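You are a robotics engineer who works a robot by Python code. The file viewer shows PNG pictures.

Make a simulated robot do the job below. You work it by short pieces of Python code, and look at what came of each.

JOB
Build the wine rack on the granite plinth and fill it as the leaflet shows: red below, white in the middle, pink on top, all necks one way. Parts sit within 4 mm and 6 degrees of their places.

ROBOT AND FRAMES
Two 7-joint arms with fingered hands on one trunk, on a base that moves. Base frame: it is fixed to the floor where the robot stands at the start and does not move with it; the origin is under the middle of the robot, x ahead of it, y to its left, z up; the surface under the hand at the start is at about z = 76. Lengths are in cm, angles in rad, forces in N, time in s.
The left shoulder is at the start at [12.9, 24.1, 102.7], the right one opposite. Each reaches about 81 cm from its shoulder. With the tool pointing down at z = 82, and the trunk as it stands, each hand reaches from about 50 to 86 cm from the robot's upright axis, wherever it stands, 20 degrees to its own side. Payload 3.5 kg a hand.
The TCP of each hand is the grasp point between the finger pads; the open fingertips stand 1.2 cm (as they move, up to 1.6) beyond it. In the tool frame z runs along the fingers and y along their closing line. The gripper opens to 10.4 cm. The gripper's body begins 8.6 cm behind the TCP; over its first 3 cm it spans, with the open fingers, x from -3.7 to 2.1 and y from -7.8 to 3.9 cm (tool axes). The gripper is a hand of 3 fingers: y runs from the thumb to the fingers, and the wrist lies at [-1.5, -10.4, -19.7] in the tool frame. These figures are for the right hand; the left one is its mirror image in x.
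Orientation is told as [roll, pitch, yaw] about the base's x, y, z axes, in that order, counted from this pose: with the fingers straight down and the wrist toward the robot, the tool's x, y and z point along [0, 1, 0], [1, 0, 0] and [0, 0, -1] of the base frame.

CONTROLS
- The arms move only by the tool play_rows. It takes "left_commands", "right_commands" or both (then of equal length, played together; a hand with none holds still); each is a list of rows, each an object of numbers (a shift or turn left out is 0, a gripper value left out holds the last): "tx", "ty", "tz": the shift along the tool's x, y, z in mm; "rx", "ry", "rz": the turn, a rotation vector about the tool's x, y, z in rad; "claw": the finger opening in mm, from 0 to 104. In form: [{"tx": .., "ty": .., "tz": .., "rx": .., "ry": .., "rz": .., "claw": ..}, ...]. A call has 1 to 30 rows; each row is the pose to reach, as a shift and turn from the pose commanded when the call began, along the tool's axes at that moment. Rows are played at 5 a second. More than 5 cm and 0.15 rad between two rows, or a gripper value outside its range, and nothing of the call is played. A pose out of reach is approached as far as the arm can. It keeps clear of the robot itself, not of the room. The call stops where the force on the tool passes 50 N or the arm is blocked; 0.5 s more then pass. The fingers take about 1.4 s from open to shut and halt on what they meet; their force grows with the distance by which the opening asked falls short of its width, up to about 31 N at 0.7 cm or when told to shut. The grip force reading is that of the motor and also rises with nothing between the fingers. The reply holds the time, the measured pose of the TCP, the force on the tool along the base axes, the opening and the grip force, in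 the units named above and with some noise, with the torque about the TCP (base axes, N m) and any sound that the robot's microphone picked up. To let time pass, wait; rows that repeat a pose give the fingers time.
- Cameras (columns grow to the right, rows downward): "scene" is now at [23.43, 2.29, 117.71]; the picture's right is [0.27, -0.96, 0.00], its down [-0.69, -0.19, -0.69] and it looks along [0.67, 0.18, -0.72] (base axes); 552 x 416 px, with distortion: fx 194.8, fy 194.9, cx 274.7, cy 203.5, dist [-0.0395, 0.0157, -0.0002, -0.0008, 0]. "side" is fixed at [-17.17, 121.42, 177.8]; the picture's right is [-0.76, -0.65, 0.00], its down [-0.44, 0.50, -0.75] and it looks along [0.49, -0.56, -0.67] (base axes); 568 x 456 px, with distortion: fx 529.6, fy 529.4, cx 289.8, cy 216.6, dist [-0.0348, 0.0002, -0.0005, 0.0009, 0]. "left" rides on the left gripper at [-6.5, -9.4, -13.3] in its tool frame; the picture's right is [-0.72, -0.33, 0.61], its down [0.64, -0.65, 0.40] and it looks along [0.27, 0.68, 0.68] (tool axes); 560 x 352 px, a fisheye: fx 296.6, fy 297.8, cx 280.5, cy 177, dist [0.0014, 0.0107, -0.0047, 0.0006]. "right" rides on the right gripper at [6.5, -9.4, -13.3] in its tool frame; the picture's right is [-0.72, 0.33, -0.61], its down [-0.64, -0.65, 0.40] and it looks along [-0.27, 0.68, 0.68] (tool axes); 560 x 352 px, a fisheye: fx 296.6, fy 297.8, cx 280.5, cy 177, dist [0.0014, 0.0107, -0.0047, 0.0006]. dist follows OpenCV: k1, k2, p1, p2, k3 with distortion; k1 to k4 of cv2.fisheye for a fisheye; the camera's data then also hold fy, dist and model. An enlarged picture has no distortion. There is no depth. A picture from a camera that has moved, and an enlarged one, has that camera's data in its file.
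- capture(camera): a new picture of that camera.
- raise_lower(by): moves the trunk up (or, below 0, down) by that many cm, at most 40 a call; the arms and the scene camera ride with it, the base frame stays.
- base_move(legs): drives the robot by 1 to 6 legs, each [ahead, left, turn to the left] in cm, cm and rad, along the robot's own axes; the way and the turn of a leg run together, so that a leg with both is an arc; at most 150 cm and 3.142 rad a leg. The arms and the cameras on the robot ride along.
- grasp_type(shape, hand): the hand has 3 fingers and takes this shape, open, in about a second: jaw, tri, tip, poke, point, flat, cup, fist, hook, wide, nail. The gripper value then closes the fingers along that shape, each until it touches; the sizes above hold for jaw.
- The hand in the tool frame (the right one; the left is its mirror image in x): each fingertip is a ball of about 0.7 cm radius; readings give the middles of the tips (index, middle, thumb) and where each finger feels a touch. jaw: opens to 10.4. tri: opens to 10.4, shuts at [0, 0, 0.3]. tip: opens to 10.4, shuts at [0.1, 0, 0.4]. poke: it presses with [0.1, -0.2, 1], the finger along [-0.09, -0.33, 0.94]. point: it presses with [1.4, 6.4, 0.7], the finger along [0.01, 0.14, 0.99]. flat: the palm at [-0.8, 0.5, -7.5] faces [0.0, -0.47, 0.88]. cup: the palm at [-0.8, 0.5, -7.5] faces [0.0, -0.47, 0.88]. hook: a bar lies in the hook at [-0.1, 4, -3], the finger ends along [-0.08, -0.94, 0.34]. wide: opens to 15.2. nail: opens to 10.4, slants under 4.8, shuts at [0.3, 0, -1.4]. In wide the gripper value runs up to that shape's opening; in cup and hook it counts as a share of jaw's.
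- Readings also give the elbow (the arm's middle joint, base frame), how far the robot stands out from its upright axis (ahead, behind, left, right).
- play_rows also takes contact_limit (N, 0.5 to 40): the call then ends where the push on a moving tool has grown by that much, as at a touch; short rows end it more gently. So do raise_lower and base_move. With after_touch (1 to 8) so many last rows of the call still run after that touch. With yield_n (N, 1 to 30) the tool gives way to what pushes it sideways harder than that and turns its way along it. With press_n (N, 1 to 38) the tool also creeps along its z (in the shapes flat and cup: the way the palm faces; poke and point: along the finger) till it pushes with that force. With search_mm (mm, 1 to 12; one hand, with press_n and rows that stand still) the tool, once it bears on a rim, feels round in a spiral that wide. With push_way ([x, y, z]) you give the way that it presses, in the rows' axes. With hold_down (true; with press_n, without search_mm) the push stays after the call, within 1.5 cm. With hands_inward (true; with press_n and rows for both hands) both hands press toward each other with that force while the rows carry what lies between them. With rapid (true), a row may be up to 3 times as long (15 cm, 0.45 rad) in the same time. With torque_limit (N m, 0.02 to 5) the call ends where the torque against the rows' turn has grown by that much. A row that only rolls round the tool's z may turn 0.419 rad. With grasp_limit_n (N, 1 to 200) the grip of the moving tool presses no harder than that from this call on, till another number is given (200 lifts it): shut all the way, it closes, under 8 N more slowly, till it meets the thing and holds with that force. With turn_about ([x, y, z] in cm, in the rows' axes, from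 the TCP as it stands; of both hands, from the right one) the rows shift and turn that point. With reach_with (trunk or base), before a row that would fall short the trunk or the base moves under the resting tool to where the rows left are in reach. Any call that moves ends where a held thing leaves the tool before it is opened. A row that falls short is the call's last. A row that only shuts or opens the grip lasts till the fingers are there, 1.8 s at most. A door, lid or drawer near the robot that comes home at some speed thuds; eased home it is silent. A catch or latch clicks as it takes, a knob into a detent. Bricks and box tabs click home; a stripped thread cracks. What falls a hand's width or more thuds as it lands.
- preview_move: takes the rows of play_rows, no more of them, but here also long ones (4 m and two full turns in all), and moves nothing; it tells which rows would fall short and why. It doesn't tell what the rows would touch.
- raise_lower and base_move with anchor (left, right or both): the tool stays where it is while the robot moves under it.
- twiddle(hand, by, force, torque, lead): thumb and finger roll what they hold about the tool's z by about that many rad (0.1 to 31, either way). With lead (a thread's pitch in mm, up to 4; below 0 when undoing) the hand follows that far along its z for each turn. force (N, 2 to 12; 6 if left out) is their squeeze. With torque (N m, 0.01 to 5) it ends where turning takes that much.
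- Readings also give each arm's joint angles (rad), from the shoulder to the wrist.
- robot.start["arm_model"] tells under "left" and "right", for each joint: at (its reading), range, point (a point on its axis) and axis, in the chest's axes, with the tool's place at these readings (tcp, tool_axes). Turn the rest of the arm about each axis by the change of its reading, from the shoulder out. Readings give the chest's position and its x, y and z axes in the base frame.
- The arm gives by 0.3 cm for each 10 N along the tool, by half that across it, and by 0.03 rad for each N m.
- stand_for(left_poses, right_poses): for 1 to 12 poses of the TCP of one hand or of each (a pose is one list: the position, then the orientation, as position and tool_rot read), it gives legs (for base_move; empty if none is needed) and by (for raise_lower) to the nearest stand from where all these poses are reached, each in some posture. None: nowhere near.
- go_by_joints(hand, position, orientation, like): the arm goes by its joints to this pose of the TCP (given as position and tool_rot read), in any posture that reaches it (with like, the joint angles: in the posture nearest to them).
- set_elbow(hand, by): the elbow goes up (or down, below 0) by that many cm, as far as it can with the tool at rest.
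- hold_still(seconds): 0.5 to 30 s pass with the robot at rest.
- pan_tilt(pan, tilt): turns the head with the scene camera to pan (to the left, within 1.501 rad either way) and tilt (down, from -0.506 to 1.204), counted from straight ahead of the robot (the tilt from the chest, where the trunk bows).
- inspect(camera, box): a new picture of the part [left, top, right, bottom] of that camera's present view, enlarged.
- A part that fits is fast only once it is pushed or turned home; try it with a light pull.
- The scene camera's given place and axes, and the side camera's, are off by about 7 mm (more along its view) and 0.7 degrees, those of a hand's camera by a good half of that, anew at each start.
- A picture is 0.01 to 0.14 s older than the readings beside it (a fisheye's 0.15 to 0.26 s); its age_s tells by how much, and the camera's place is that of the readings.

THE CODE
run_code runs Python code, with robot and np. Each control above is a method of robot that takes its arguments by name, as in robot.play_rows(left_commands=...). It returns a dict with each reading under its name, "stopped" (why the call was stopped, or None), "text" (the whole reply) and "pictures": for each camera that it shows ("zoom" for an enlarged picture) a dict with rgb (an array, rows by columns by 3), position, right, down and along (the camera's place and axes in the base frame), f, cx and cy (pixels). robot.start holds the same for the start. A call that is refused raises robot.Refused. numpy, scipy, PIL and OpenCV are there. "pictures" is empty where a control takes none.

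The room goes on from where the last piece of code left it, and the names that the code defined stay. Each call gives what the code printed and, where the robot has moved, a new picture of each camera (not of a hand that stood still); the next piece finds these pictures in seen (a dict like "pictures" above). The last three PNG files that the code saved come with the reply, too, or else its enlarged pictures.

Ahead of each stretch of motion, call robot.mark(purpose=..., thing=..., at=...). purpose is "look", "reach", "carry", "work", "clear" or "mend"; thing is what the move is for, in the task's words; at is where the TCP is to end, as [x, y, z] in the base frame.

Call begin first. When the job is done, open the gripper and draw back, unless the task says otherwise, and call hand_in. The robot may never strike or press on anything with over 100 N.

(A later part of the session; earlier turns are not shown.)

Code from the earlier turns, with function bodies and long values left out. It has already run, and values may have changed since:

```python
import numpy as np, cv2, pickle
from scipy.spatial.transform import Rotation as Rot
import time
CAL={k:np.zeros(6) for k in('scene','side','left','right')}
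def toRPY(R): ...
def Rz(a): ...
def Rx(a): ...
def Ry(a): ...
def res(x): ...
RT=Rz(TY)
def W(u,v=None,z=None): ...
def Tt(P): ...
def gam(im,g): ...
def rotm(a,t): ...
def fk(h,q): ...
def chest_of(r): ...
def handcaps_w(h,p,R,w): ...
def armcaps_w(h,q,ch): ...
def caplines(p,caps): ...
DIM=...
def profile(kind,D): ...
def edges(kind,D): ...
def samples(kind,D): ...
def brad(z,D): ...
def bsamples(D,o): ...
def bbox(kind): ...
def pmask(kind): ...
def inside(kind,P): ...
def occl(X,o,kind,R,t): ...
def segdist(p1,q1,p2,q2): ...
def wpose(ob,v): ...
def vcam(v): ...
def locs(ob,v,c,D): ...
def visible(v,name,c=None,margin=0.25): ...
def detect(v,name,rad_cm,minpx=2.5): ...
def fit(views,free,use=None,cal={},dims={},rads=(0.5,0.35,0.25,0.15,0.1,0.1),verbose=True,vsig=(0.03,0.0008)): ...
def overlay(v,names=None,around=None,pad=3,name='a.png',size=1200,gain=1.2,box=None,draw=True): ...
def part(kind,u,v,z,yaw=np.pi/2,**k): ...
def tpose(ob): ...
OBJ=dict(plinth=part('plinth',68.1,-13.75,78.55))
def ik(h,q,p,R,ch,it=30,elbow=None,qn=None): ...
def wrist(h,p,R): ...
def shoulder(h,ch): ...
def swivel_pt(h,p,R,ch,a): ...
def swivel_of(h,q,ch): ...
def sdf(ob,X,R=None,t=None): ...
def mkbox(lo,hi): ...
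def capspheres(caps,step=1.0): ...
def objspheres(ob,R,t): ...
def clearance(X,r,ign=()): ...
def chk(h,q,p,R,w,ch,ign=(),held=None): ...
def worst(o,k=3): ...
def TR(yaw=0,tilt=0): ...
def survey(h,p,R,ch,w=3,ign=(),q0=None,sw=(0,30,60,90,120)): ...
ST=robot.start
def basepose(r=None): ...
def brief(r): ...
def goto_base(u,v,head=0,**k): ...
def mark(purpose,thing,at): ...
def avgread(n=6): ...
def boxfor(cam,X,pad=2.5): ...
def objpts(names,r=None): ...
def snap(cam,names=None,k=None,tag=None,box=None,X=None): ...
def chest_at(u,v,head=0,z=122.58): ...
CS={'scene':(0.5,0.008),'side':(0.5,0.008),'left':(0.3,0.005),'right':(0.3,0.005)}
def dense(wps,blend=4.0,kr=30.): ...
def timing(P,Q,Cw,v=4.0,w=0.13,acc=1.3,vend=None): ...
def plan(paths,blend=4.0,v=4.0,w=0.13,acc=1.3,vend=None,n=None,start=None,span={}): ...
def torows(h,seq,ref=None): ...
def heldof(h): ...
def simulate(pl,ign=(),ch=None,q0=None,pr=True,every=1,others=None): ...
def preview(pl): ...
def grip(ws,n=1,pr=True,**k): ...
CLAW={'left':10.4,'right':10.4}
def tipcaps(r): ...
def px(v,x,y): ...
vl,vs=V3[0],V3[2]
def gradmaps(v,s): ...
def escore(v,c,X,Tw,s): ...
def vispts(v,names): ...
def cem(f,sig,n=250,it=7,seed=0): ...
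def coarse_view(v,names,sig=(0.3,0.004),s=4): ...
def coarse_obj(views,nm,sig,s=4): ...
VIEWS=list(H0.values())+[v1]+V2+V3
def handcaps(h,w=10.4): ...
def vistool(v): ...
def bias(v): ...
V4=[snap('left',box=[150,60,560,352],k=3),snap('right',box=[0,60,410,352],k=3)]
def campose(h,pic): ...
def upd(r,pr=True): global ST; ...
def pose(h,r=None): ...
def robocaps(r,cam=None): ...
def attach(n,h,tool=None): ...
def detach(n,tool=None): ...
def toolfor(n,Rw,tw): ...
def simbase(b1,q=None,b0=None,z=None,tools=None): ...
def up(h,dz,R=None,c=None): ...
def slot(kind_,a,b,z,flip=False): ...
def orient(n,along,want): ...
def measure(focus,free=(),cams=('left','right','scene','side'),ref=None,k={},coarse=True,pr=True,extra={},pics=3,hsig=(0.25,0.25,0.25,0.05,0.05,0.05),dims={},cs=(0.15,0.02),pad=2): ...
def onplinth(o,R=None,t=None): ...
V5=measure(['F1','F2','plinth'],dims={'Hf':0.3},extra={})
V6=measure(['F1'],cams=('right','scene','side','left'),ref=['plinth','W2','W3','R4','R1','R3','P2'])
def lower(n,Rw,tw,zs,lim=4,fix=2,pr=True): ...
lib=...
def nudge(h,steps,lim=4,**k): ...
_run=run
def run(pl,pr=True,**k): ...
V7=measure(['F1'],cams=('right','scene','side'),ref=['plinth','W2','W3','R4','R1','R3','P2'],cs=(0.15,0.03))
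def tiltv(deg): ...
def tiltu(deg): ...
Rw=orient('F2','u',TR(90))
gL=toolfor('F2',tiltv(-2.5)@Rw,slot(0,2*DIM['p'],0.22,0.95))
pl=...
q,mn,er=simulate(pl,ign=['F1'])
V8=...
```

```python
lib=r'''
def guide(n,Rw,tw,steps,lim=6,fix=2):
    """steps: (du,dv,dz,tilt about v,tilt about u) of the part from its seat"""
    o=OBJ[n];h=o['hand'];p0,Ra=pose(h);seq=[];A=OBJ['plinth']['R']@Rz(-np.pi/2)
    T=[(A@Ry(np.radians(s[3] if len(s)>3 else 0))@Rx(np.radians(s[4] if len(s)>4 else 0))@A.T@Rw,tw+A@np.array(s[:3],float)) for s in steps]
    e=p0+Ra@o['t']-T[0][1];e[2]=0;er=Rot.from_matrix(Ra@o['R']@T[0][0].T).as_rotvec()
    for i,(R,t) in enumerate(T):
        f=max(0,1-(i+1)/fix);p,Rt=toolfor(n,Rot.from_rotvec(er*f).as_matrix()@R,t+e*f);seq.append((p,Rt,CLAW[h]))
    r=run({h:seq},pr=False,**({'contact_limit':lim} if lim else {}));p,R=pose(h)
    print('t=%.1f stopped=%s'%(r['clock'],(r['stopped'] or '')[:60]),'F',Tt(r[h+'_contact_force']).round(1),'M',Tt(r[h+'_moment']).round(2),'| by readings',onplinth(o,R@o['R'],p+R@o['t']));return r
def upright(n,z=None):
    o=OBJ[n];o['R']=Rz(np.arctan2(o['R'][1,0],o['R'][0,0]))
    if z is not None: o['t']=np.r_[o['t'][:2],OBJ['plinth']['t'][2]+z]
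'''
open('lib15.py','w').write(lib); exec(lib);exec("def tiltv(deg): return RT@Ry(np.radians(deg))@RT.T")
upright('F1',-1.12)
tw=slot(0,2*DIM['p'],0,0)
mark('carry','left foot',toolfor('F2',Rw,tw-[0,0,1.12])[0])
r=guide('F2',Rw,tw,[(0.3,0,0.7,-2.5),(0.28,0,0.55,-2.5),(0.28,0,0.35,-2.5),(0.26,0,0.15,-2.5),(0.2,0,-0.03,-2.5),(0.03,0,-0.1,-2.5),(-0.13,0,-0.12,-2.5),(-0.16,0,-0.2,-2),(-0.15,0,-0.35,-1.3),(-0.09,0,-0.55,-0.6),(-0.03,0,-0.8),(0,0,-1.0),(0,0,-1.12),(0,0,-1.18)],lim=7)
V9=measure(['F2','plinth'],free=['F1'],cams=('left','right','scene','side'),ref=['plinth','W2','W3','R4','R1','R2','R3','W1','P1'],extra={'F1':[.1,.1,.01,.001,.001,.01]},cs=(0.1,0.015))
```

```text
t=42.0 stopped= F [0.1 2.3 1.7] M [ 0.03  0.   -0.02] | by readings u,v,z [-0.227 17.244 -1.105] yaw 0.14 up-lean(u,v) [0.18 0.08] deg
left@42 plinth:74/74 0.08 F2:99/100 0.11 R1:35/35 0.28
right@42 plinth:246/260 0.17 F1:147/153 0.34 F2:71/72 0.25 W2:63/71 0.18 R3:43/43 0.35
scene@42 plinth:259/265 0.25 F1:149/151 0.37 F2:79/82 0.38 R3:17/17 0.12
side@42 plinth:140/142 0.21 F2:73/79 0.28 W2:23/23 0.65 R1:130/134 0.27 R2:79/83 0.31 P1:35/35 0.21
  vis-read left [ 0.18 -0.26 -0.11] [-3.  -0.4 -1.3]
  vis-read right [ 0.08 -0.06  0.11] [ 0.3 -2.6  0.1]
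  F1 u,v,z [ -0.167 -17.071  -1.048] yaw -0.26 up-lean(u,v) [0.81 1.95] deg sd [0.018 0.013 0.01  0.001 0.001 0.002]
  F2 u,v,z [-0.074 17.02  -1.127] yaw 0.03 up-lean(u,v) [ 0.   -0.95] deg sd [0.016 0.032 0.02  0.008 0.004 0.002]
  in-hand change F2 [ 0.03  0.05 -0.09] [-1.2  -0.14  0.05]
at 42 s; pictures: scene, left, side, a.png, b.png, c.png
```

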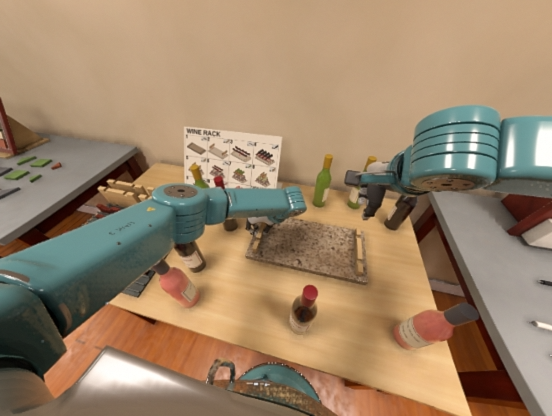

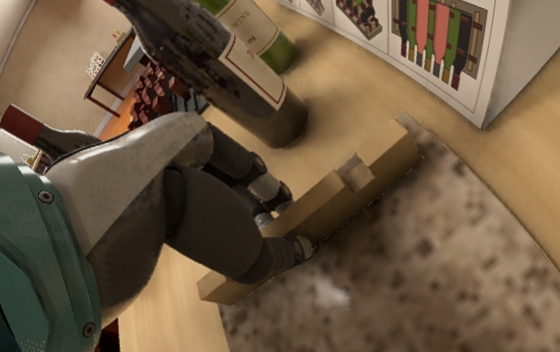

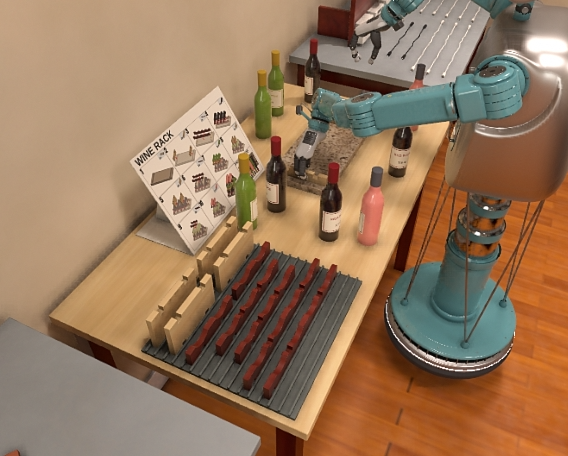

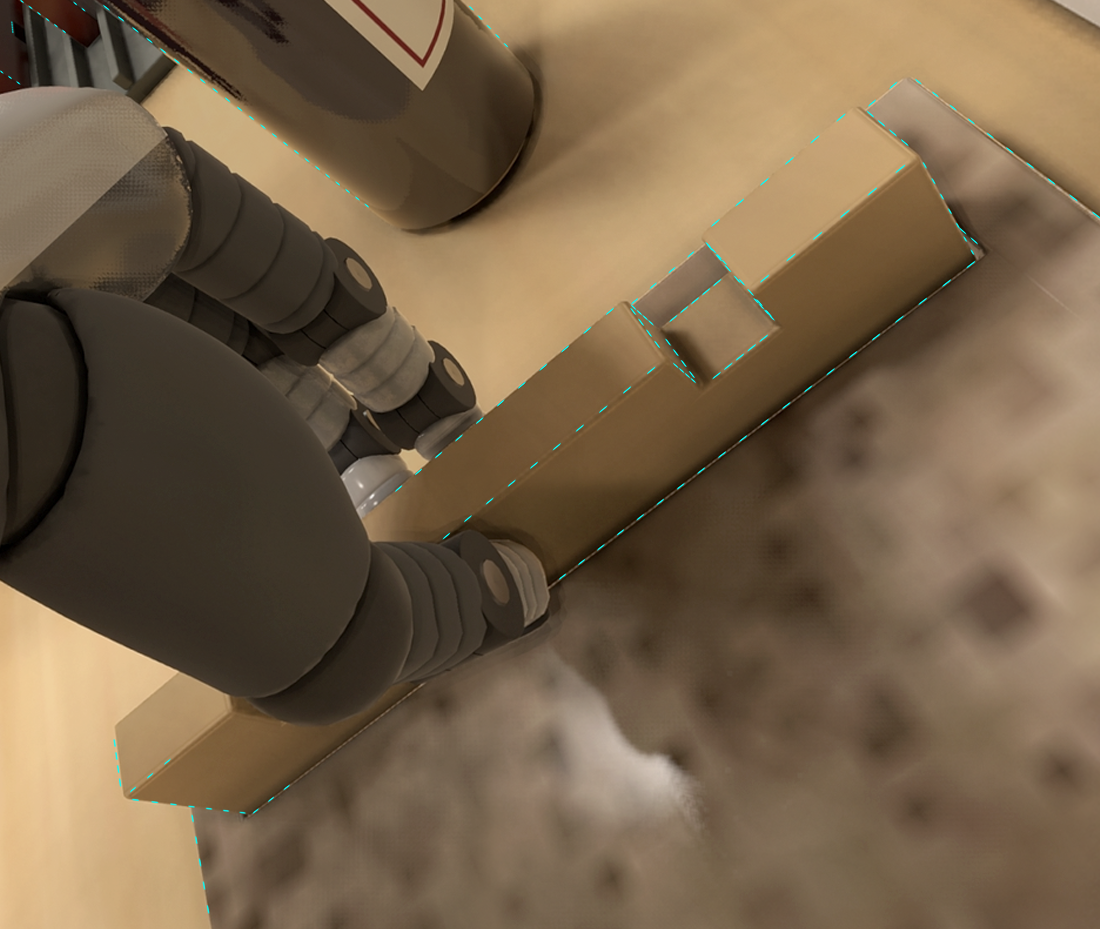

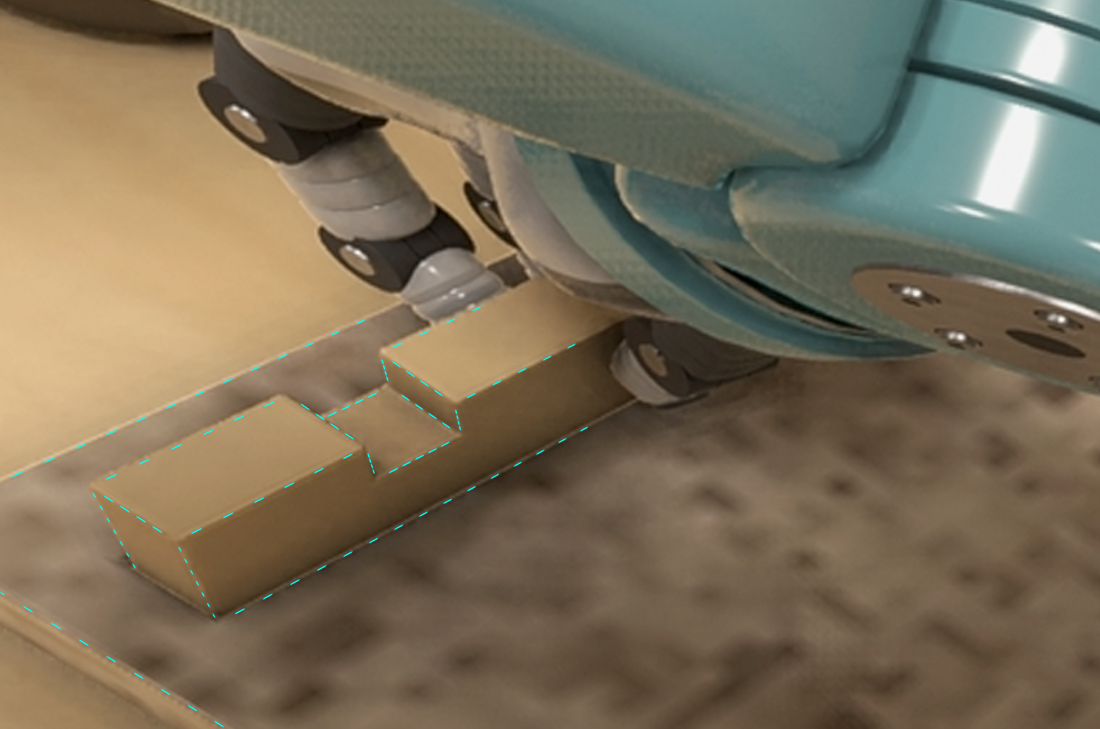

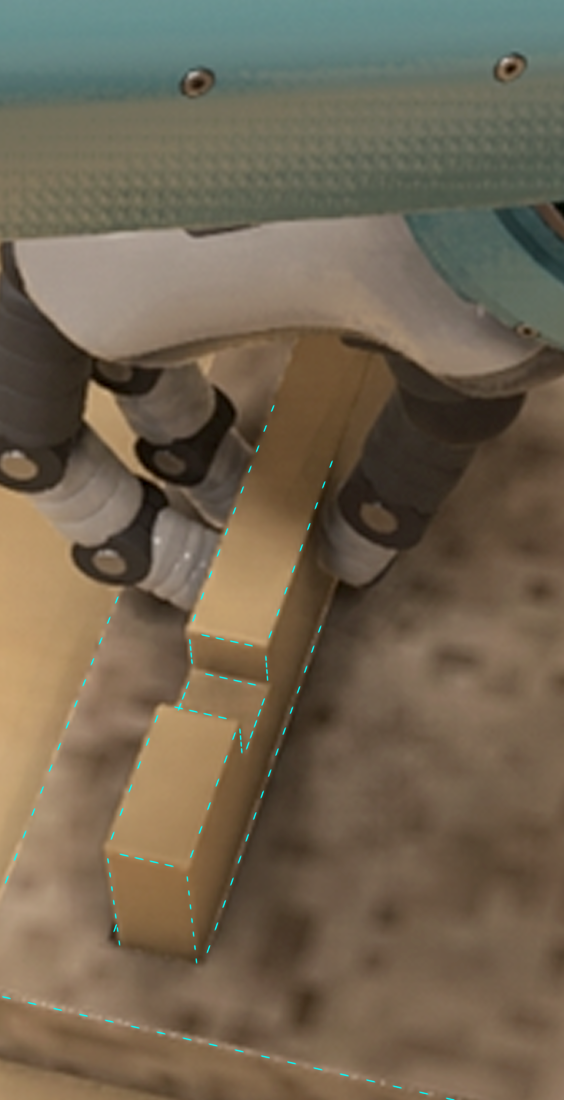

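```python
src=open('lib12.py').read().replace("z=coarse_obj(VS,n,[cs[0]]*3+[cs[1]]*3,s=3)","z=coarse_obj(VS,n,np.minimum([cs[0]]*3+[cs[1]]*3,extra.get(n,hsig)),s=3)");open('lib12.py','w').write(src);exec(src)
detach('F2');upright('F2',-1.12);upright('F1',-1.12)
mark('clear','left foot',W(55,-11,107))
grip({'left':2.3},pr=False)
pl=plan({'left':[up('left',7),(W(56,-11,106),TR(0))],'right':[(W(59,-40,107),TR(0),2.3)]},blend=6,span={'right':(0,0.7)})
q,mn,er=simulate(pl,ign=['F2']);simbase([4,53,0],q)
if min(d for d,i in mn.values())>1: r=run(pl)
V10=measure(['F1','F2','plinth'],free=['F1','F2'],ref=['plinth','W2','W3','R4','R1','R2','R3','W1','P1','P2'],extra={n:[.1,.1,.03,.001,.001,.01] for n in('F1','F2')})
```

```text
rows 17 | l.th3-plinth 1.5@0, l.th3-table 3.6@0, l.idx1-R1 6.6@0, l.elbow-P1 7.7@0, l.elbow-R2 8.3@0, l.idx2-R1 8.5@3, l-body 8.5@16, r.th3-P2 10.9@11, l.th3-R3 11.0@16
   left ikerr 0.00 end [ 1.78  0.38 -1.54  2.17  1.05 -1.71  1.75] sw 92 margin [1.18 0.56 0.88 0.35 1.81 0.08 0.45] maxstep 0.15
   right ikerr 0.01 end [ 1.94  1.17 -1.69  2.28  1.13 -1.31  1.17] sw 91 margin [1.03 1.01 0.87 0.24 1.73 0.52 1.44] maxstep 0.08
drive: l.th3-R2 4.6, l.idx3-R2 4.8, l.mid3-R2 5.1, r.mid3-R2 5.7
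t=47.5 stopped=None base [ 13.805 -13.834  -0.009] chest [ 17.461 -14.146 123.47 ]
  left [ 55.94 -10.78 105.92] [ 0.1 -0.1  0.3] w 2.21 gf 0.1 F [-0.2  0.2  1.1] sw 99 el [ 48.  18. 129.] [ 1.87  0.38 -1.67  2.16  1.07 -1.6   1.81]
  right [ 59.05 -40.09 107.07] [ 0.1 -0.1  0.2] w 2.28 gf 0.0 F [ 0.5 -0.5  0. ] sw 92 el [ 33. -65. 126.] [ 1.9   1.17 -1.7   2.27  1.1  -1.29  1.17]
   miss left [-0.06  0.22 -0.08] [ 2.1 -2.1  5.1]
   miss right [ 0.05 -0.09  0.07] [ 2.1 -1.2  3.2]
left@48 plinth:281/291 0.27 F1:150/151 0.37 F2:66/68 0.22 W2:56/66 0.23 R3:36/99 0.04
right@48 plinth:271/278 0.19 F1:134/157 0.33 F2:82/84 0.20 W2:74/77 0.69
scene@48 plinth:287/295 0.38 F1:115/120 0.37 F2:122/128 0.38 R3:15/15 0.13
side@48 plinth:226/241 0.23 F1:151/153 0.38 F2:93/98 0.40 W2:27/27 0.61 W3:6/6 0.61 R1:128/134 0.27 R2:79/83 0.22 P1:35/35 0.24
  vis-read left [ 0.07  0.01 -0.09] [-1.1  0.2 -0. ]
  vis-read right [ 0.06  0.   -0.12] [-0.8  0.3  0.2]
  F1 u,v,z [ -0.047 -16.977  -1.152] yaw 0.12 up-lean(u,v) [-0.1   0.04] deg sd [0.014 0.01  0.017 0.001 0.001 0.001]
  F2 u,v,z [-0.048 16.984 -1.146] yaw 0.06 up-lean(u,v) [-0.12 -0.07] deg sd [0.012 0.014 0.014 0.001 0.001 0.002]
at 47 s; pictures: scene, right, left, side, a.png, b.png, c.png
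```

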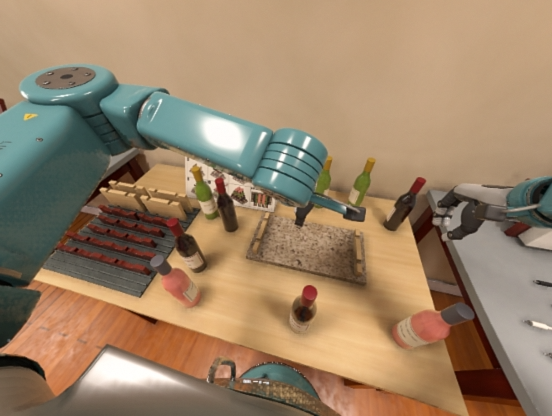

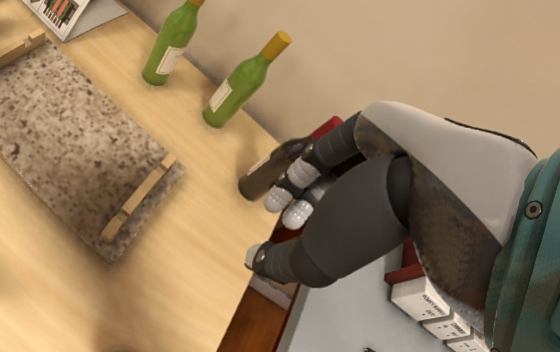

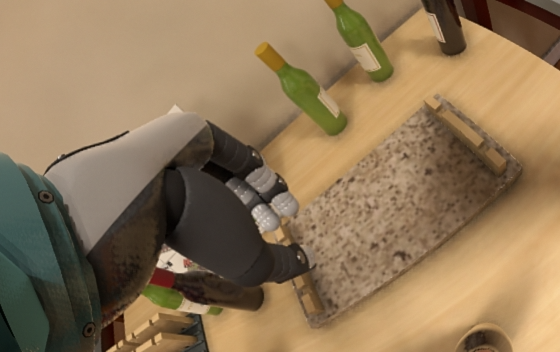

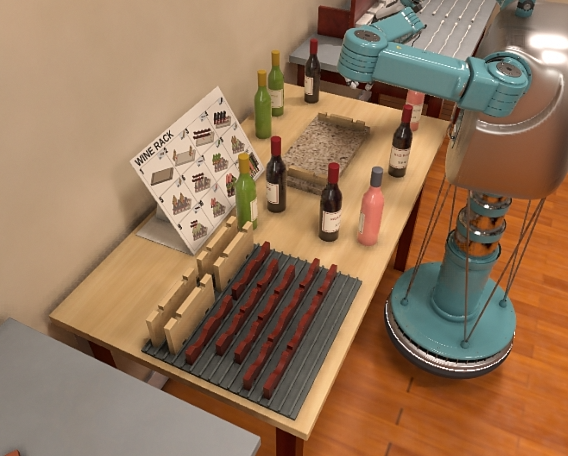

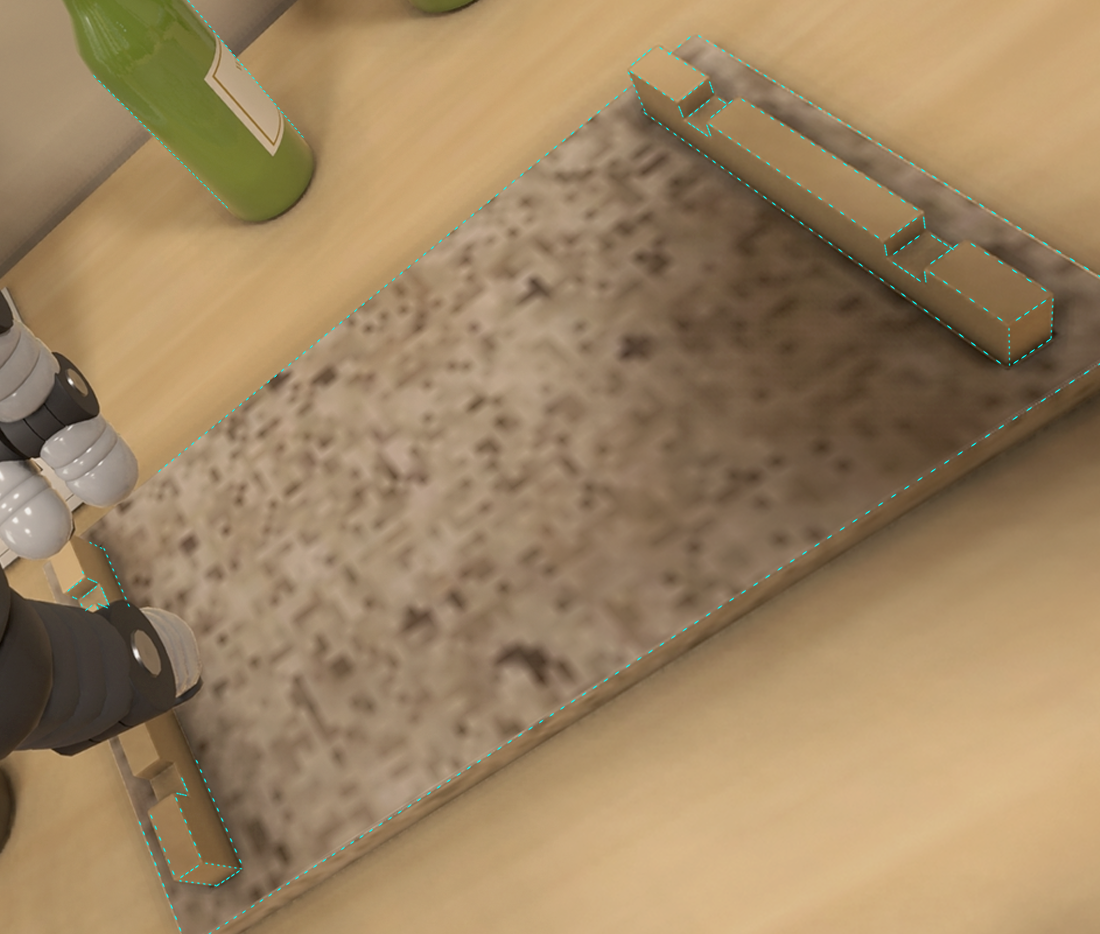

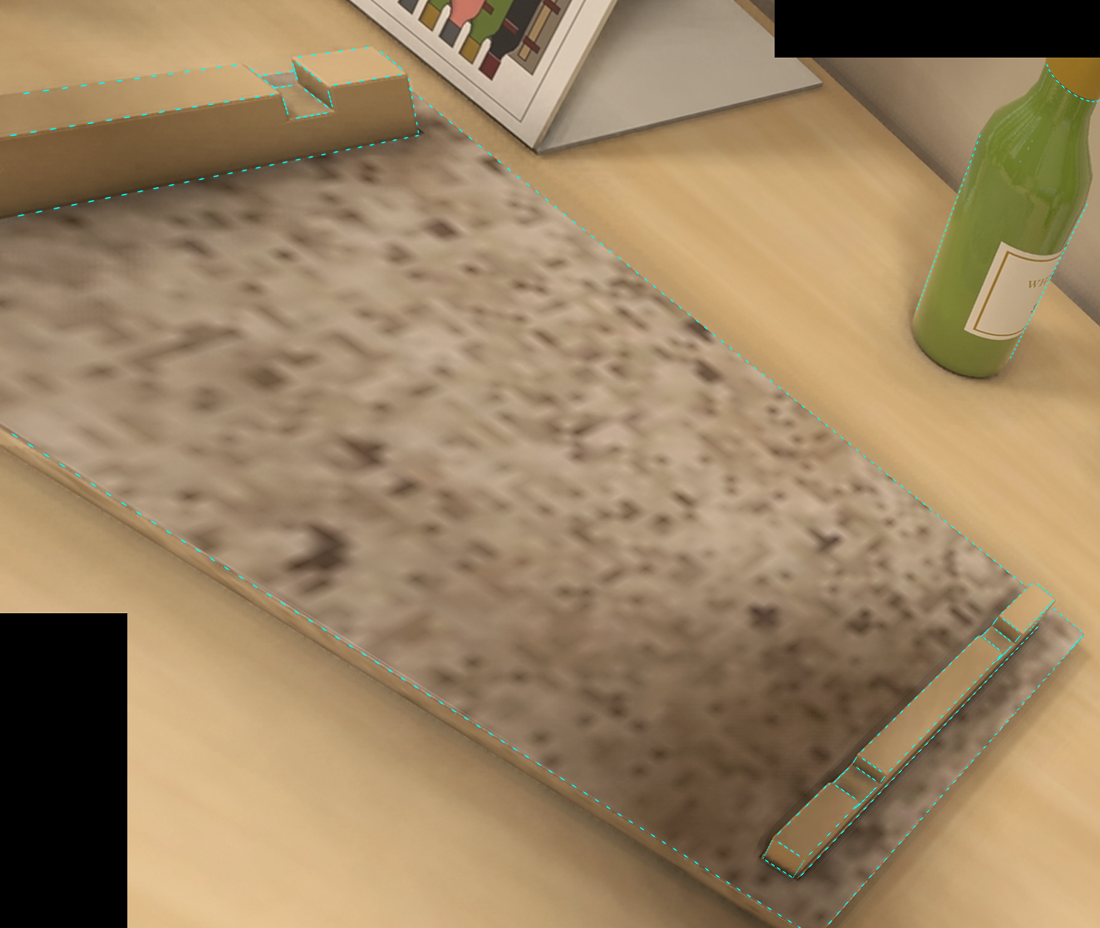

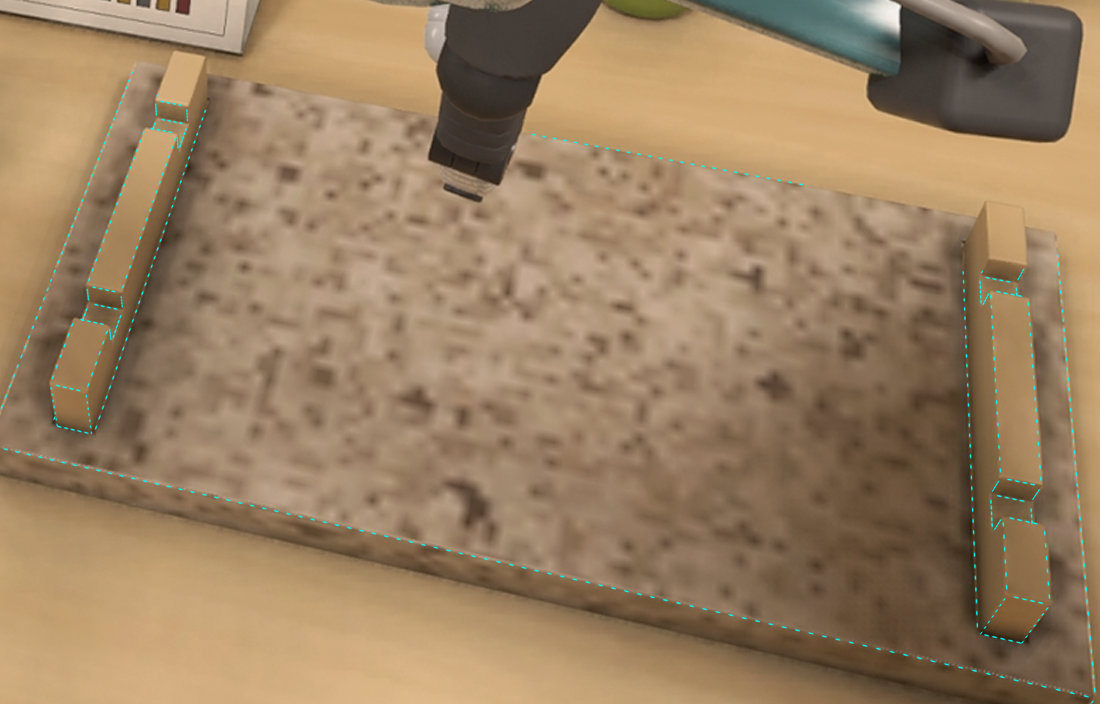

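```python
statn=[n for n in OBJ if n not in('F1','F2')]
AV=VIEWS+V4+V5+V6[:3]+V7+V8+V9+V10
for v in AV:
    if v is not vl: v['sig']=(0.05,0.001) if v['cam']!='side' else (0.003,0.0001)
V6[0]['sig']=(0.2,0.003)
upright('L1');OBJ['L1']['t'][2]=OBJ['L2']['t'][2]
t=time.time()
fit(AV,[(OBJ[n],[.3,.3,.2,1e-6,1e-6,1e-6 if OBJ[n]['kind']=='bottle' else 0.005]) for n in statn],use=statn,cal=CS,dims={k:0.1 for k in('PL','PW','gl','gw','p','br','cr','bh','ch')},rads=(0.15,0.1,0.1),verbose=False)
print(time.time()-t,{k:round(v,3) for k,v in DIM.items()});print(CAL)
for v in AV:
    if v['cam']!='side': print(v['tag'],v['dv'][:3].round(2),(v['dv'][3:]*1000).round(1),end=' | ')
print()
for n in statn: print(n,tpose(OBJ[n]))
fit(V10,[(OBJ[n],[.3,.3,.3,.001,.001,.01]) for n in('F1','F2')],use=['plinth','F1','F2','W2','R1','R2'],rads=(0.3,0.2,0.1,0.1),verbose=False)
for n in('F1','F2'): upright(n);print(n,onplinth(OBJ[n]))
```

```text
16.1870756149292 {'t': 1.378, 'Lf': 17.003, 'Hf': 4.166, 'Hr': 4.101, 'Hb': 9.757, 'a': 4.807, 'nw': 1.513, 'nd': 1.209, 'p': 8.512, 'nwr': 1.641, 'ndr': 1.195, 'LL': 37.952, 'LM': 28.436, 'LS': 17.954, 'cw': 2.574, 'cd': 1.464, 'PL': 40.001, 'PW': 19.944, 'PH': 2.4, 'gl': 17.191, 'gw': 1.68, 'gd': 1.12, 'br': 2.887, 'cr': 1.391, 'bh': 23.859, 'ch': 4.5}
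{'scene': array([ 0.276, -0.066,  0.205,  0.003,  0.008,  0.015]), 'side': array([-0.598,  0.157, -0.609, -0.001,  0.004, -0.01 ]), 'left': array([ 0.064, -0.093, -0.796, -0.   , -0.005, -0.002]), 'right': array([-0.136,  0.432,  0.048,  0.006, -0.008,  0.002])}
scene0 [-0.03 -0.01 -0.01] [-1.   0.3 -0.1] | left0 [ 0.08 -0.06  0.05] [ 0.7 -0.5  0.6] | right0 [ 0.02  0.03 -0.02] [0.4 0.1 0.8] | scene@4 [-0.04  0.02 -0.02] [-0.1  0.1 -0.1] | scene@7 [ 0.   -0.02  0.01] [ 0.2 -0.7  0.1] | left@7 [-0.07 -0.08 -0.06] [ 0.4 -0.1  0.3] | right@7 [ 0.03  0.07 -0.03] [-0.7 -0.4  0.8] | left@12 [-0.4   0.06  0.09] [-12.9   9.    1.4] | right@12 [-0.01  0.02  0.02] [-1.1 -1.2  0.2] | left@16 [-0.06  0.12 -0.01] [-0.8 -0.1  0.6] | right@16 [-0.1  -0.07 -0.05] [ 1.2 -0.9 -1.6] | left@22 [-0.02  0.06  0.09] [-1.  -0.2 -1.5] | right@22 [-0.08 -0.02  0.01] [ 0.3 -0.6 -1. ] | scene@22 [0.02 0.01 0.04] [0.2 0.1 0.1] | right@27 [ 0.03  0.16 -0.18] [-0.5 -0.  -1.3] | scene@27 [-0.01 -0.01  0.01] [ 0.2 -0.3 -0.1] | right@32 [0.08 0.02 0.04] [-0.2  0.7  0.2] | scene@32 [ 0.01 -0.   -0.  ] [ 0.   0.3 -0. ] | left@39 [-0.01 -0.11 -0.15] [-0.2 -0.8 -1.5] | right@39 [ 0.05 -0.03  0.01] [0.9 1.2 0.2] | scene@39 [ 0.02  0.   -0.01] [ 0.2 -0.2  0.1] | left@42 [ 0.08  0.11 -0.04] [0.5 0.9 1.5] | right@42 [ 0.1  -0.04 -0.04] [0.8 0.8 0.8] | scene@42 [ 0.02  0.01 -0.01] [ 0.2 -0.1  0.3] | left@48 [-0.   -0.04  0.08] [ 0.4  0.5 -0.1] | right@48 [-0.08  0.02  0.07] [-1.2 -0.1 -0.3] | scene@48 [ 0. -0.  0.] [ 0.1  0.7 -0. ] | 
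plinth [ 68.115 -14.038  78.136  -0.     -0.     89.998]
L1 [44.688 53.825 76.661  0.     0.    89.989]
L2 [49.395 53.822 76.655  0.     0.    89.987]
M1 [54.098 53.819 76.651  0.     0.    89.988]
M2 [58.805 53.816 76.646 -0.    -0.    89.99 ]
S1 [63.5   43.802 76.648 -0.    -0.    89.988]
S2 [63.514 63.826 76.641 -0.    -0.    90.021]
B1 [68.201 43.806 76.613 -0.    -0.    89.946]
B2 [68.201 63.828 76.616 -0.    -0.    89.994]
B3 [72.895 43.805 76.607 -0.     0.    89.968]
B4 [72.908 63.826 76.602 -0.    -0.    89.971]
W1 [ 73.891  27.067  76.011  -0.     -0.    -16.043]
W2 [ 91.097 -16.244  75.965  -0.     -0.    -16.043]
W3 [ 93.67  -31.333  75.979   0.     -0.    -16.043]
R1 [ 69.997  16.466  75.996   0.     -0.    -16.043]
R2 [ 51.709  20.93   76.029  -0.      0.    -16.043]
R3 [ 42.848 -15.313  76.079  -0.      0.    -16.043]
R4 [ 85.624 -45.805  75.99    0.     -0.    -16.043]
P1 [ 41.415  17.754  76.032  -0.      0.    -16.043]
P2 [ 46.116 -43.157  76.058  -0.      0.    -16.043]
F1 u,v,z [ -0.067 -16.977  -1.078] yaw 0.15 up-lean(u,v) [0. 0.] deg
F2 u,v,z [-0.069 16.969 -1.125] yaw 0.09 up-lean(u,v) [0. 0.] deg
at 47 s; pictures: none, as the robot has not moved
```

```python
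for VS,hs in((V5,{'F1':'right','F2':'left'}),(V6[:3],{'F1':'right'}),(V8,{'F2':'left'})):
    ob={n:VS[0]['objs'][n] for n in hs}
    for n,h in hs.items():
        pass
    for v in VS: v['sig']=(0.1,0.002) if v['cam']!='side' else (0.003,0.0001)
    fit(VS,[(o,[.3,.3,.3,.03,.03,.03]) for o in ob.values()],rads=(0.3,0.2,0.1,0.1),verbose=False,use=statn+list(hs))
    for n,h in hs.items():
        v=[x for x in VS if x['cam']==h][0];p,R=vistool(v);o=ob[n];Ri=R.T@o['R'];ti=R.T@(o['t']-p);s_=(0.35-ti[2])/Ri[2,2]
        print(v['tag'],'pinch y',(ti+s_*Ri[:,2]).round(2),'tilt x %.1f yaw %.1f'%(np.degrees(Ri[1,2]),np.degrees(Ri[1,0])),'tool read-vis',R.T@(np.array(v['st'][h+'_position'])-p))
mark('reach','long rail',W(44.7,53.8,79.8))
r=goto_base(4,53.5)
```

```text
right@22 pinch y [ 0.35 -0.08  0.35] tilt x 2.1 yaw 0.2 tool read-vis [-0.098 -0.067  0.017]
left@22 pinch y [-0.69 -0.01  0.35] tilt x -0.9 yaw -0.5 tool read-vis [-0.268  0.032  0.001]
right@27 pinch y [ 0.37 -0.09  0.35] tilt x 2.4 yaw 0.0 tool read-vis [0.141 0.109 0.074]
left@39 pinch y [-0.75  0.03  0.35] tilt x 0.7 yaw -0.6 tool read-vis [0.024 0.006 0.144]
t=51.3 stopped=None base [ 3.864 53.131  0.001] chest [  7.707  53.327 123.62 ]
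  left [ 46.24  56.96 105.82] [-0.  -0.1  1. ] w 2.21 gf 0.0 F [ 0.7 -0.   0.3] sw 99 el [ 38.  86. 128.] [ 1.87  0.38 -1.67  2.16  1.07 -1.6   1.81]
  right [ 49.61  27.86 107.  ] [0.1 0.  0.9] w 2.28 gf 0.0 F [-1.1 -0.3 -0.3] sw 92 el [ 24.   3. 126.] [ 1.9   1.17 -1.7   2.27  1.1  -1.29  1.17]
at 51 s; pictures: scene, right, left, side
```

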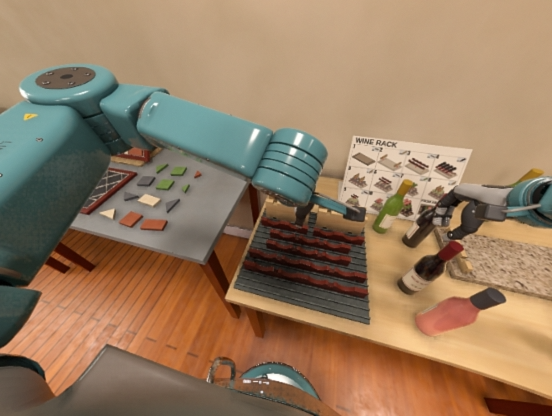

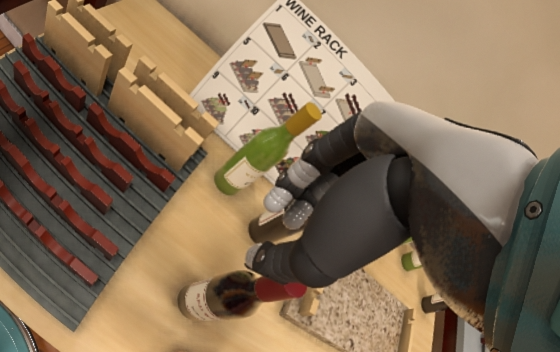

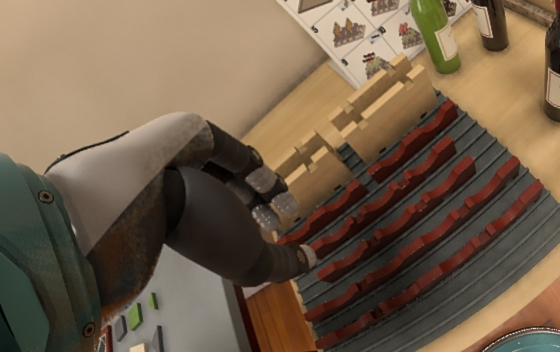

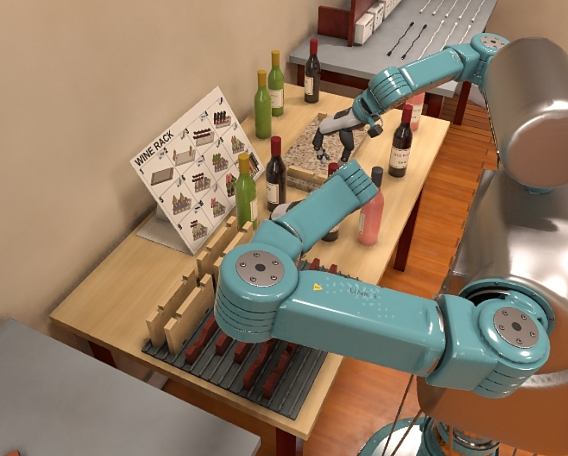

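```python
lib=r'''
def straight(h,p1,R1,n,c=None,ease=True):
    p0,Ra=pose(h);rv=Rot.from_matrix(Ra.T@R1).as_rotvec();seq=[]
    for i in range(1,n+1):
        s=i/n;e=np.sin(s*np.pi/2)*0.6+0.4*s if ease else s;f=min(1,i/2);p=p0+(p1-p0)*f;p[2]=p0[2]+(p1[2]-p0[2])*e
        seq.append((p,Ra@Rot.from_rotvec(rv*f).as_matrix(),CLAW[h] if c is None else c))
    return seq
def register(h,names,k=2.5,pr=True):
    """true tool pose from the hand camera"""
    v=snap(h,names,k=k);stat=[n for n in OBJ if not OBJ[n].get('hand')];v['sig']=(0.15,0.004)
    coarse_view(v,stat,sig=(0.12,0.002));fit([v],[],use=stat,rads=(0.2,0.15,0.1),verbose=pr);pv=vistool(v);p0,Ra=pose(h);ST['pose_'+h]=pv
    if pr: print('  vis-read',h,Tt(pv[0]-p0).round(2),(Tt(Rot.from_matrix(pv[1]@Ra.T).as_rotvec())*1000).round(1))
    return v
def grasp_pose(n,h,depth=0.95,dx=0.):
    o=OBJ[n];top=bbox(o['kind'])[1][2];c=Tt(o['t']);return W(c[0]-(0.0 if h=='right' else 0.08),c[1]+(0.1 if h=='right' else -0.1)+dx,c[2]+top-depth),TR()
def take(hs,n=6,force=20):
    """hs: {hand:(part,pose)}; guarded last descent and pinch"""
    r=run({h:straight(h,*g,n) for h,(nm,g) in hs.items()},contact_limit=3)
    if r['stopped']: return False
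    r=grip({h:0 for h in hs},pr=False,grasp_limit_n=force)
    for h,(nm,g) in hs.items(): print('  ',h,'w',r[h+'_grip_width'],'gf',r[h+'_grip_force'],'F',Tt(r[h+'_contact_force']).round(1),r.get(h+'_touch'));attach(nm,h)
    return True
'''
open('lib16.py','w').write(lib); exec(lib)
g=grasp_pose('L1','left')
pl=plan({'left':[(g[0]+[0,0,10],g[1]),(g[0]+[0,0,2.7],g[1])]},vend=0.5)
simulate(pl);mark('reach','front long rail',g[0]);r=run(pl)
v=register('left',['L1','L2','M1','M2'])
ok=take({'left':('L1',g)},n=8)
```

```text
rows 11 | l.th3-L1 1.0@10, l.idx3-L2 1.9@10, l.th3-tray 3.9@10, l.th3-table 5.2@10, l.mid2-M1 6.1@10, l.mid3-M1 7.5@7, l-body 8.9@0, l.mid2-M2 10.4@10, l-r 11.3@0
   left ikerr 0.00 end [ 1.42  0.17 -2.06  1.86  0.51 -1.4   2.04] sw 98 margin [1.12 0.57 0.5  0.35 1.82 0.42 0.97] maxstep 0.10
t=53.9 stopped=None base [ 3.853 53.166  0.001] chest [  7.663  53.319 123.61 ]
  left [44.62 54.07 82.68] [0.3 0.  0.1] w 2.21 gf 0.0 F [0.5 0.2 0.1] sw 95 el [ 38.  80. 114.] [ 1.39  0.19 -2.02  1.86  0.5  -1.42  1.99]
  right [ 49.72  28.03 107.  ] [ 0.1 -0.   0.9] w 2.28 gf 0.0 F [-0.2  0.5  1.1] sw 92 el [ 24.   3. 126.] [ 1.9   1.17 -1.7   2.27  1.1  -1.29  1.17]
   miss left [0.01 0.34 0.16] [5.  0.7 2.2]
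left@54 L1:286/287 0.19 L2:226/228 0.11 M1:147/152 0.08 M2:162/164 0.14 S1:147/147 0.16 S2:46/46 0.13 B1:108/110 0.29 B2:104/107 0.24 B3:78/78 0.34 B4:118/122 0.26 W1:4/4 1.03
  vis-read left [-0.02  0.04  0.14] [-1.2  3.8 -0.3]
t=55.8 stopped=None base [ 3.853 53.166  0.001] chest [  7.663  53.319 123.61 ]
  left [44.6  53.56 79.72] [-0.2 -0.1  0.1] w 2.21 gf 0.0 F [0.1 0.3 0. ] sw 94 el [ 38.  80. 112.] [ 1.32  0.17 -2.04  1.78  0.44 -1.38  2.  ]
  right [ 49.72  28.03 107.  ] [ 0.1 -0.   0.9] w 2.28 gf 0.0 F [-0.3 -1.5  0.7] sw 92 el [ 24.   3. 126.] [ 1.9   1.17 -1.7   2.27  1.1  -1.29  1.17]
   miss left [-0.01 -0.17 -0.09] [-3.1 -2.   1.9]
   left w 0.96 gf 20.4 F [0.5 0.2 0.2] [[-0.59, 0.64, 0.36], [1.02, 0.77, 0.4], [-0.02, -0.6, 0.21]]
at 57 s; pictures: scene, left, side, 428_zoom.png, 429_zoom.png, 430_zoom.png
```

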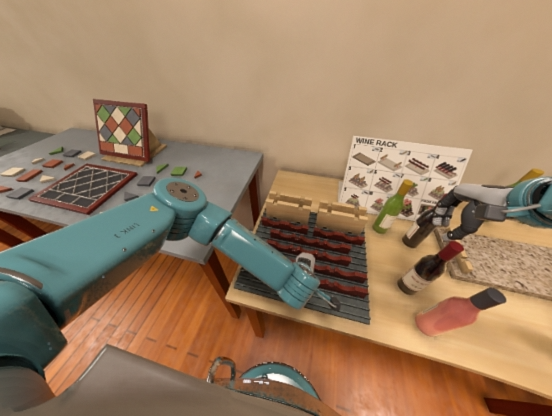

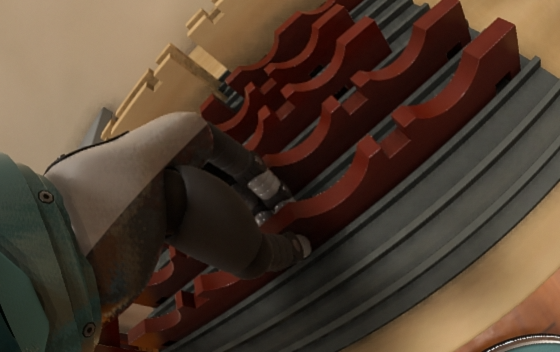

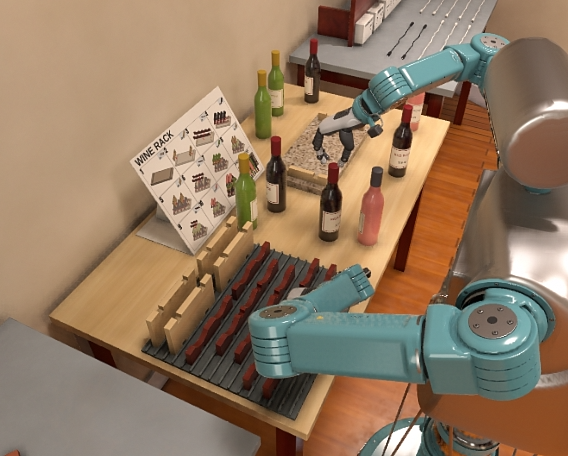

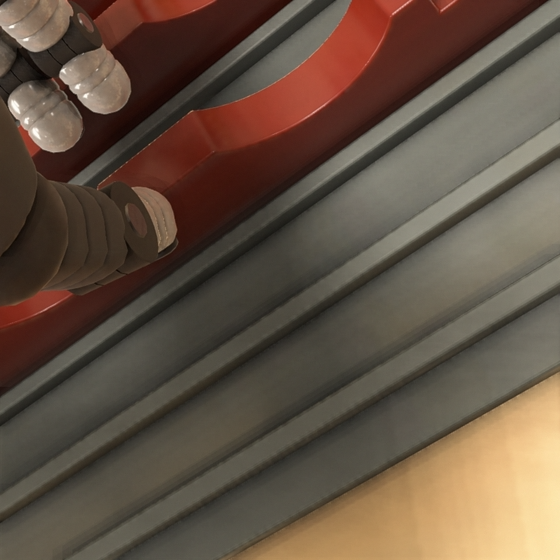

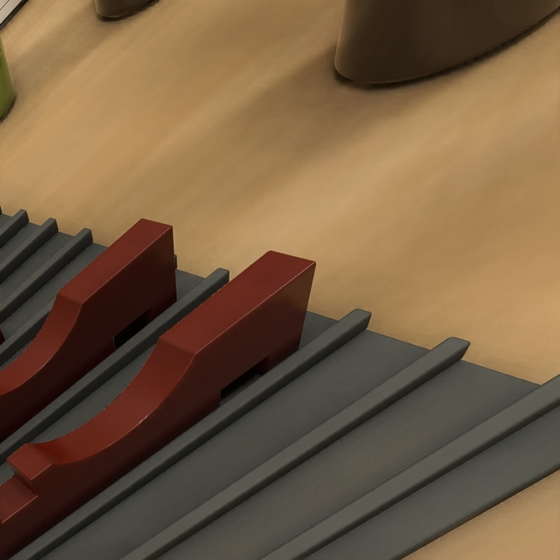

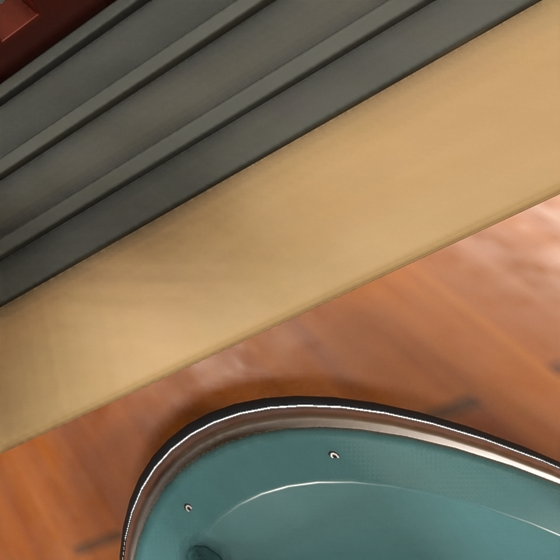

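```python
g=grasp_pose('L2','right')
pl=plan({'left':[up('left',7),(W(48,72,97),TR()),(W(50,86,107.5),TR())],'right':[(W(49.4,42,104),TR(),2.2),(g[0]+[0,0,11],g[1],2.2),(g[0]+[0,0,2.7],g[1],2.2)]},blend=5,vend=0.4,acc=1.0,span={'left':(0,0.75),'right':(0.3,1)})
q,mn,er=simulate(pl,ign=['tray'])
if min(d for d,i in mn.values())>0.5 and max(er.values())<0.2:
    mark('reach','second long rail',g[0]);r=run(pl)
    v=register('right',['L2','M1','M2'])
    ok=take({'right':('L2',g)},n=8)
    overlay(v,name='a.png',size=700)
```

```text
rows 24 | r.th3-L2 0.9@23, l.idx2-L2 1.1@0, l.load-table 1.4@0, l.mid3-L2 2.0@1, r.mid3-M1 2.3@23, l.th3-table 3.0@0, l.load-L2 3.3@1, l.idx3-L2 3.6@2, r.th3-table 5.2@23
   left ikerr 0.01 end [ 2.09  1.34 -1.89  2.19  1.19 -1.17  0.93] sw 92 margin [0.88 0.58 0.53 0.2  1.67 0.53 1.  ] maxstep 0.13
   right ikerr 0.01 end [ 1.38  0.17 -1.96  1.69  0.54 -1.31  1.87] sw 95 margin [1.07 0.57 0.6  0.24 1.76 0.54 1.13] maxstep 0.14
t=62.3 stopped=None base [ 3.853 53.166  0.001] chest [  7.666  53.328 123.65 ]
  left [ 49.97  85.86 107.42] [ 0.2  0.1 -0.3] w 0.96 gf 19.8 F [-0.8 -0.1 -1.4] sw 91 el [ 19. 106. 126.] [ 2.04  1.33 -1.84  2.18  1.18 -1.17  0.93]
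  right [49.23 53.83 82.55] [ 0.  -0.1 -0.2] w 2.11 gf 0.0 F [ 0.5  0.5 -0.5] sw 94 el [ 39.  27. 113.] [ 1.37  0.18 -1.96  1.69  0.52 -1.32  1.87]
   miss left [-0.03 -0.14 -0.08] [ 2.7  1.4 -5.3]
   miss right [-0.17 -0.09  0.04] [ 0.1 -1.8 -2.7]
right@62 L2:284/284 0.18 M1:156/157 0.09 M2:150/150 0.11 S1:23/24 0.14 S2:135/136 0.11 B1:45/57 0.14 B2:103/103 0.25 B3:88/91 0.20 B4:72/72 0.27
  vis-read right [-0.01  0.15  0.12] [-0.5  1.4  1.7]
t=64.2 stopped=None base [ 3.853 53.166  0.001] chest [  7.858  53.346 123.54 ]
  left [ 49.99  85.86 107.44] [ 0.1  0.1 -0.3] w 0.8 gf 20.0 F [-0.3 -0.5 -0.4] sw 91 el [ 19. 106. 126.] [ 2.04  1.33 -1.84  2.18  1.19 -1.18  0.93]
  right [49.53 53.72 79.7 ] [ 0.  -0.2 -0.2] w 2.09 gf 0.0 F [ 0.2  0.3 -0.6] sw 95 el [ 38.  28. 112.] [ 1.33  0.16 -2.    1.62  0.49 -1.26  1.89]
   miss right [ 0.14 -0.2  -0.11] [ 0.4 -3.3 -3.5]
   right w 0.78 gf 20.2 F [-0.8 -0.9  0.8] [[0.72, 0.63, 0.36], [-1.14, 0.62, 0.41], [0.05, -0.7, 0.26]]
at 66 s; pictures: scene, right, left, side, a.png
```

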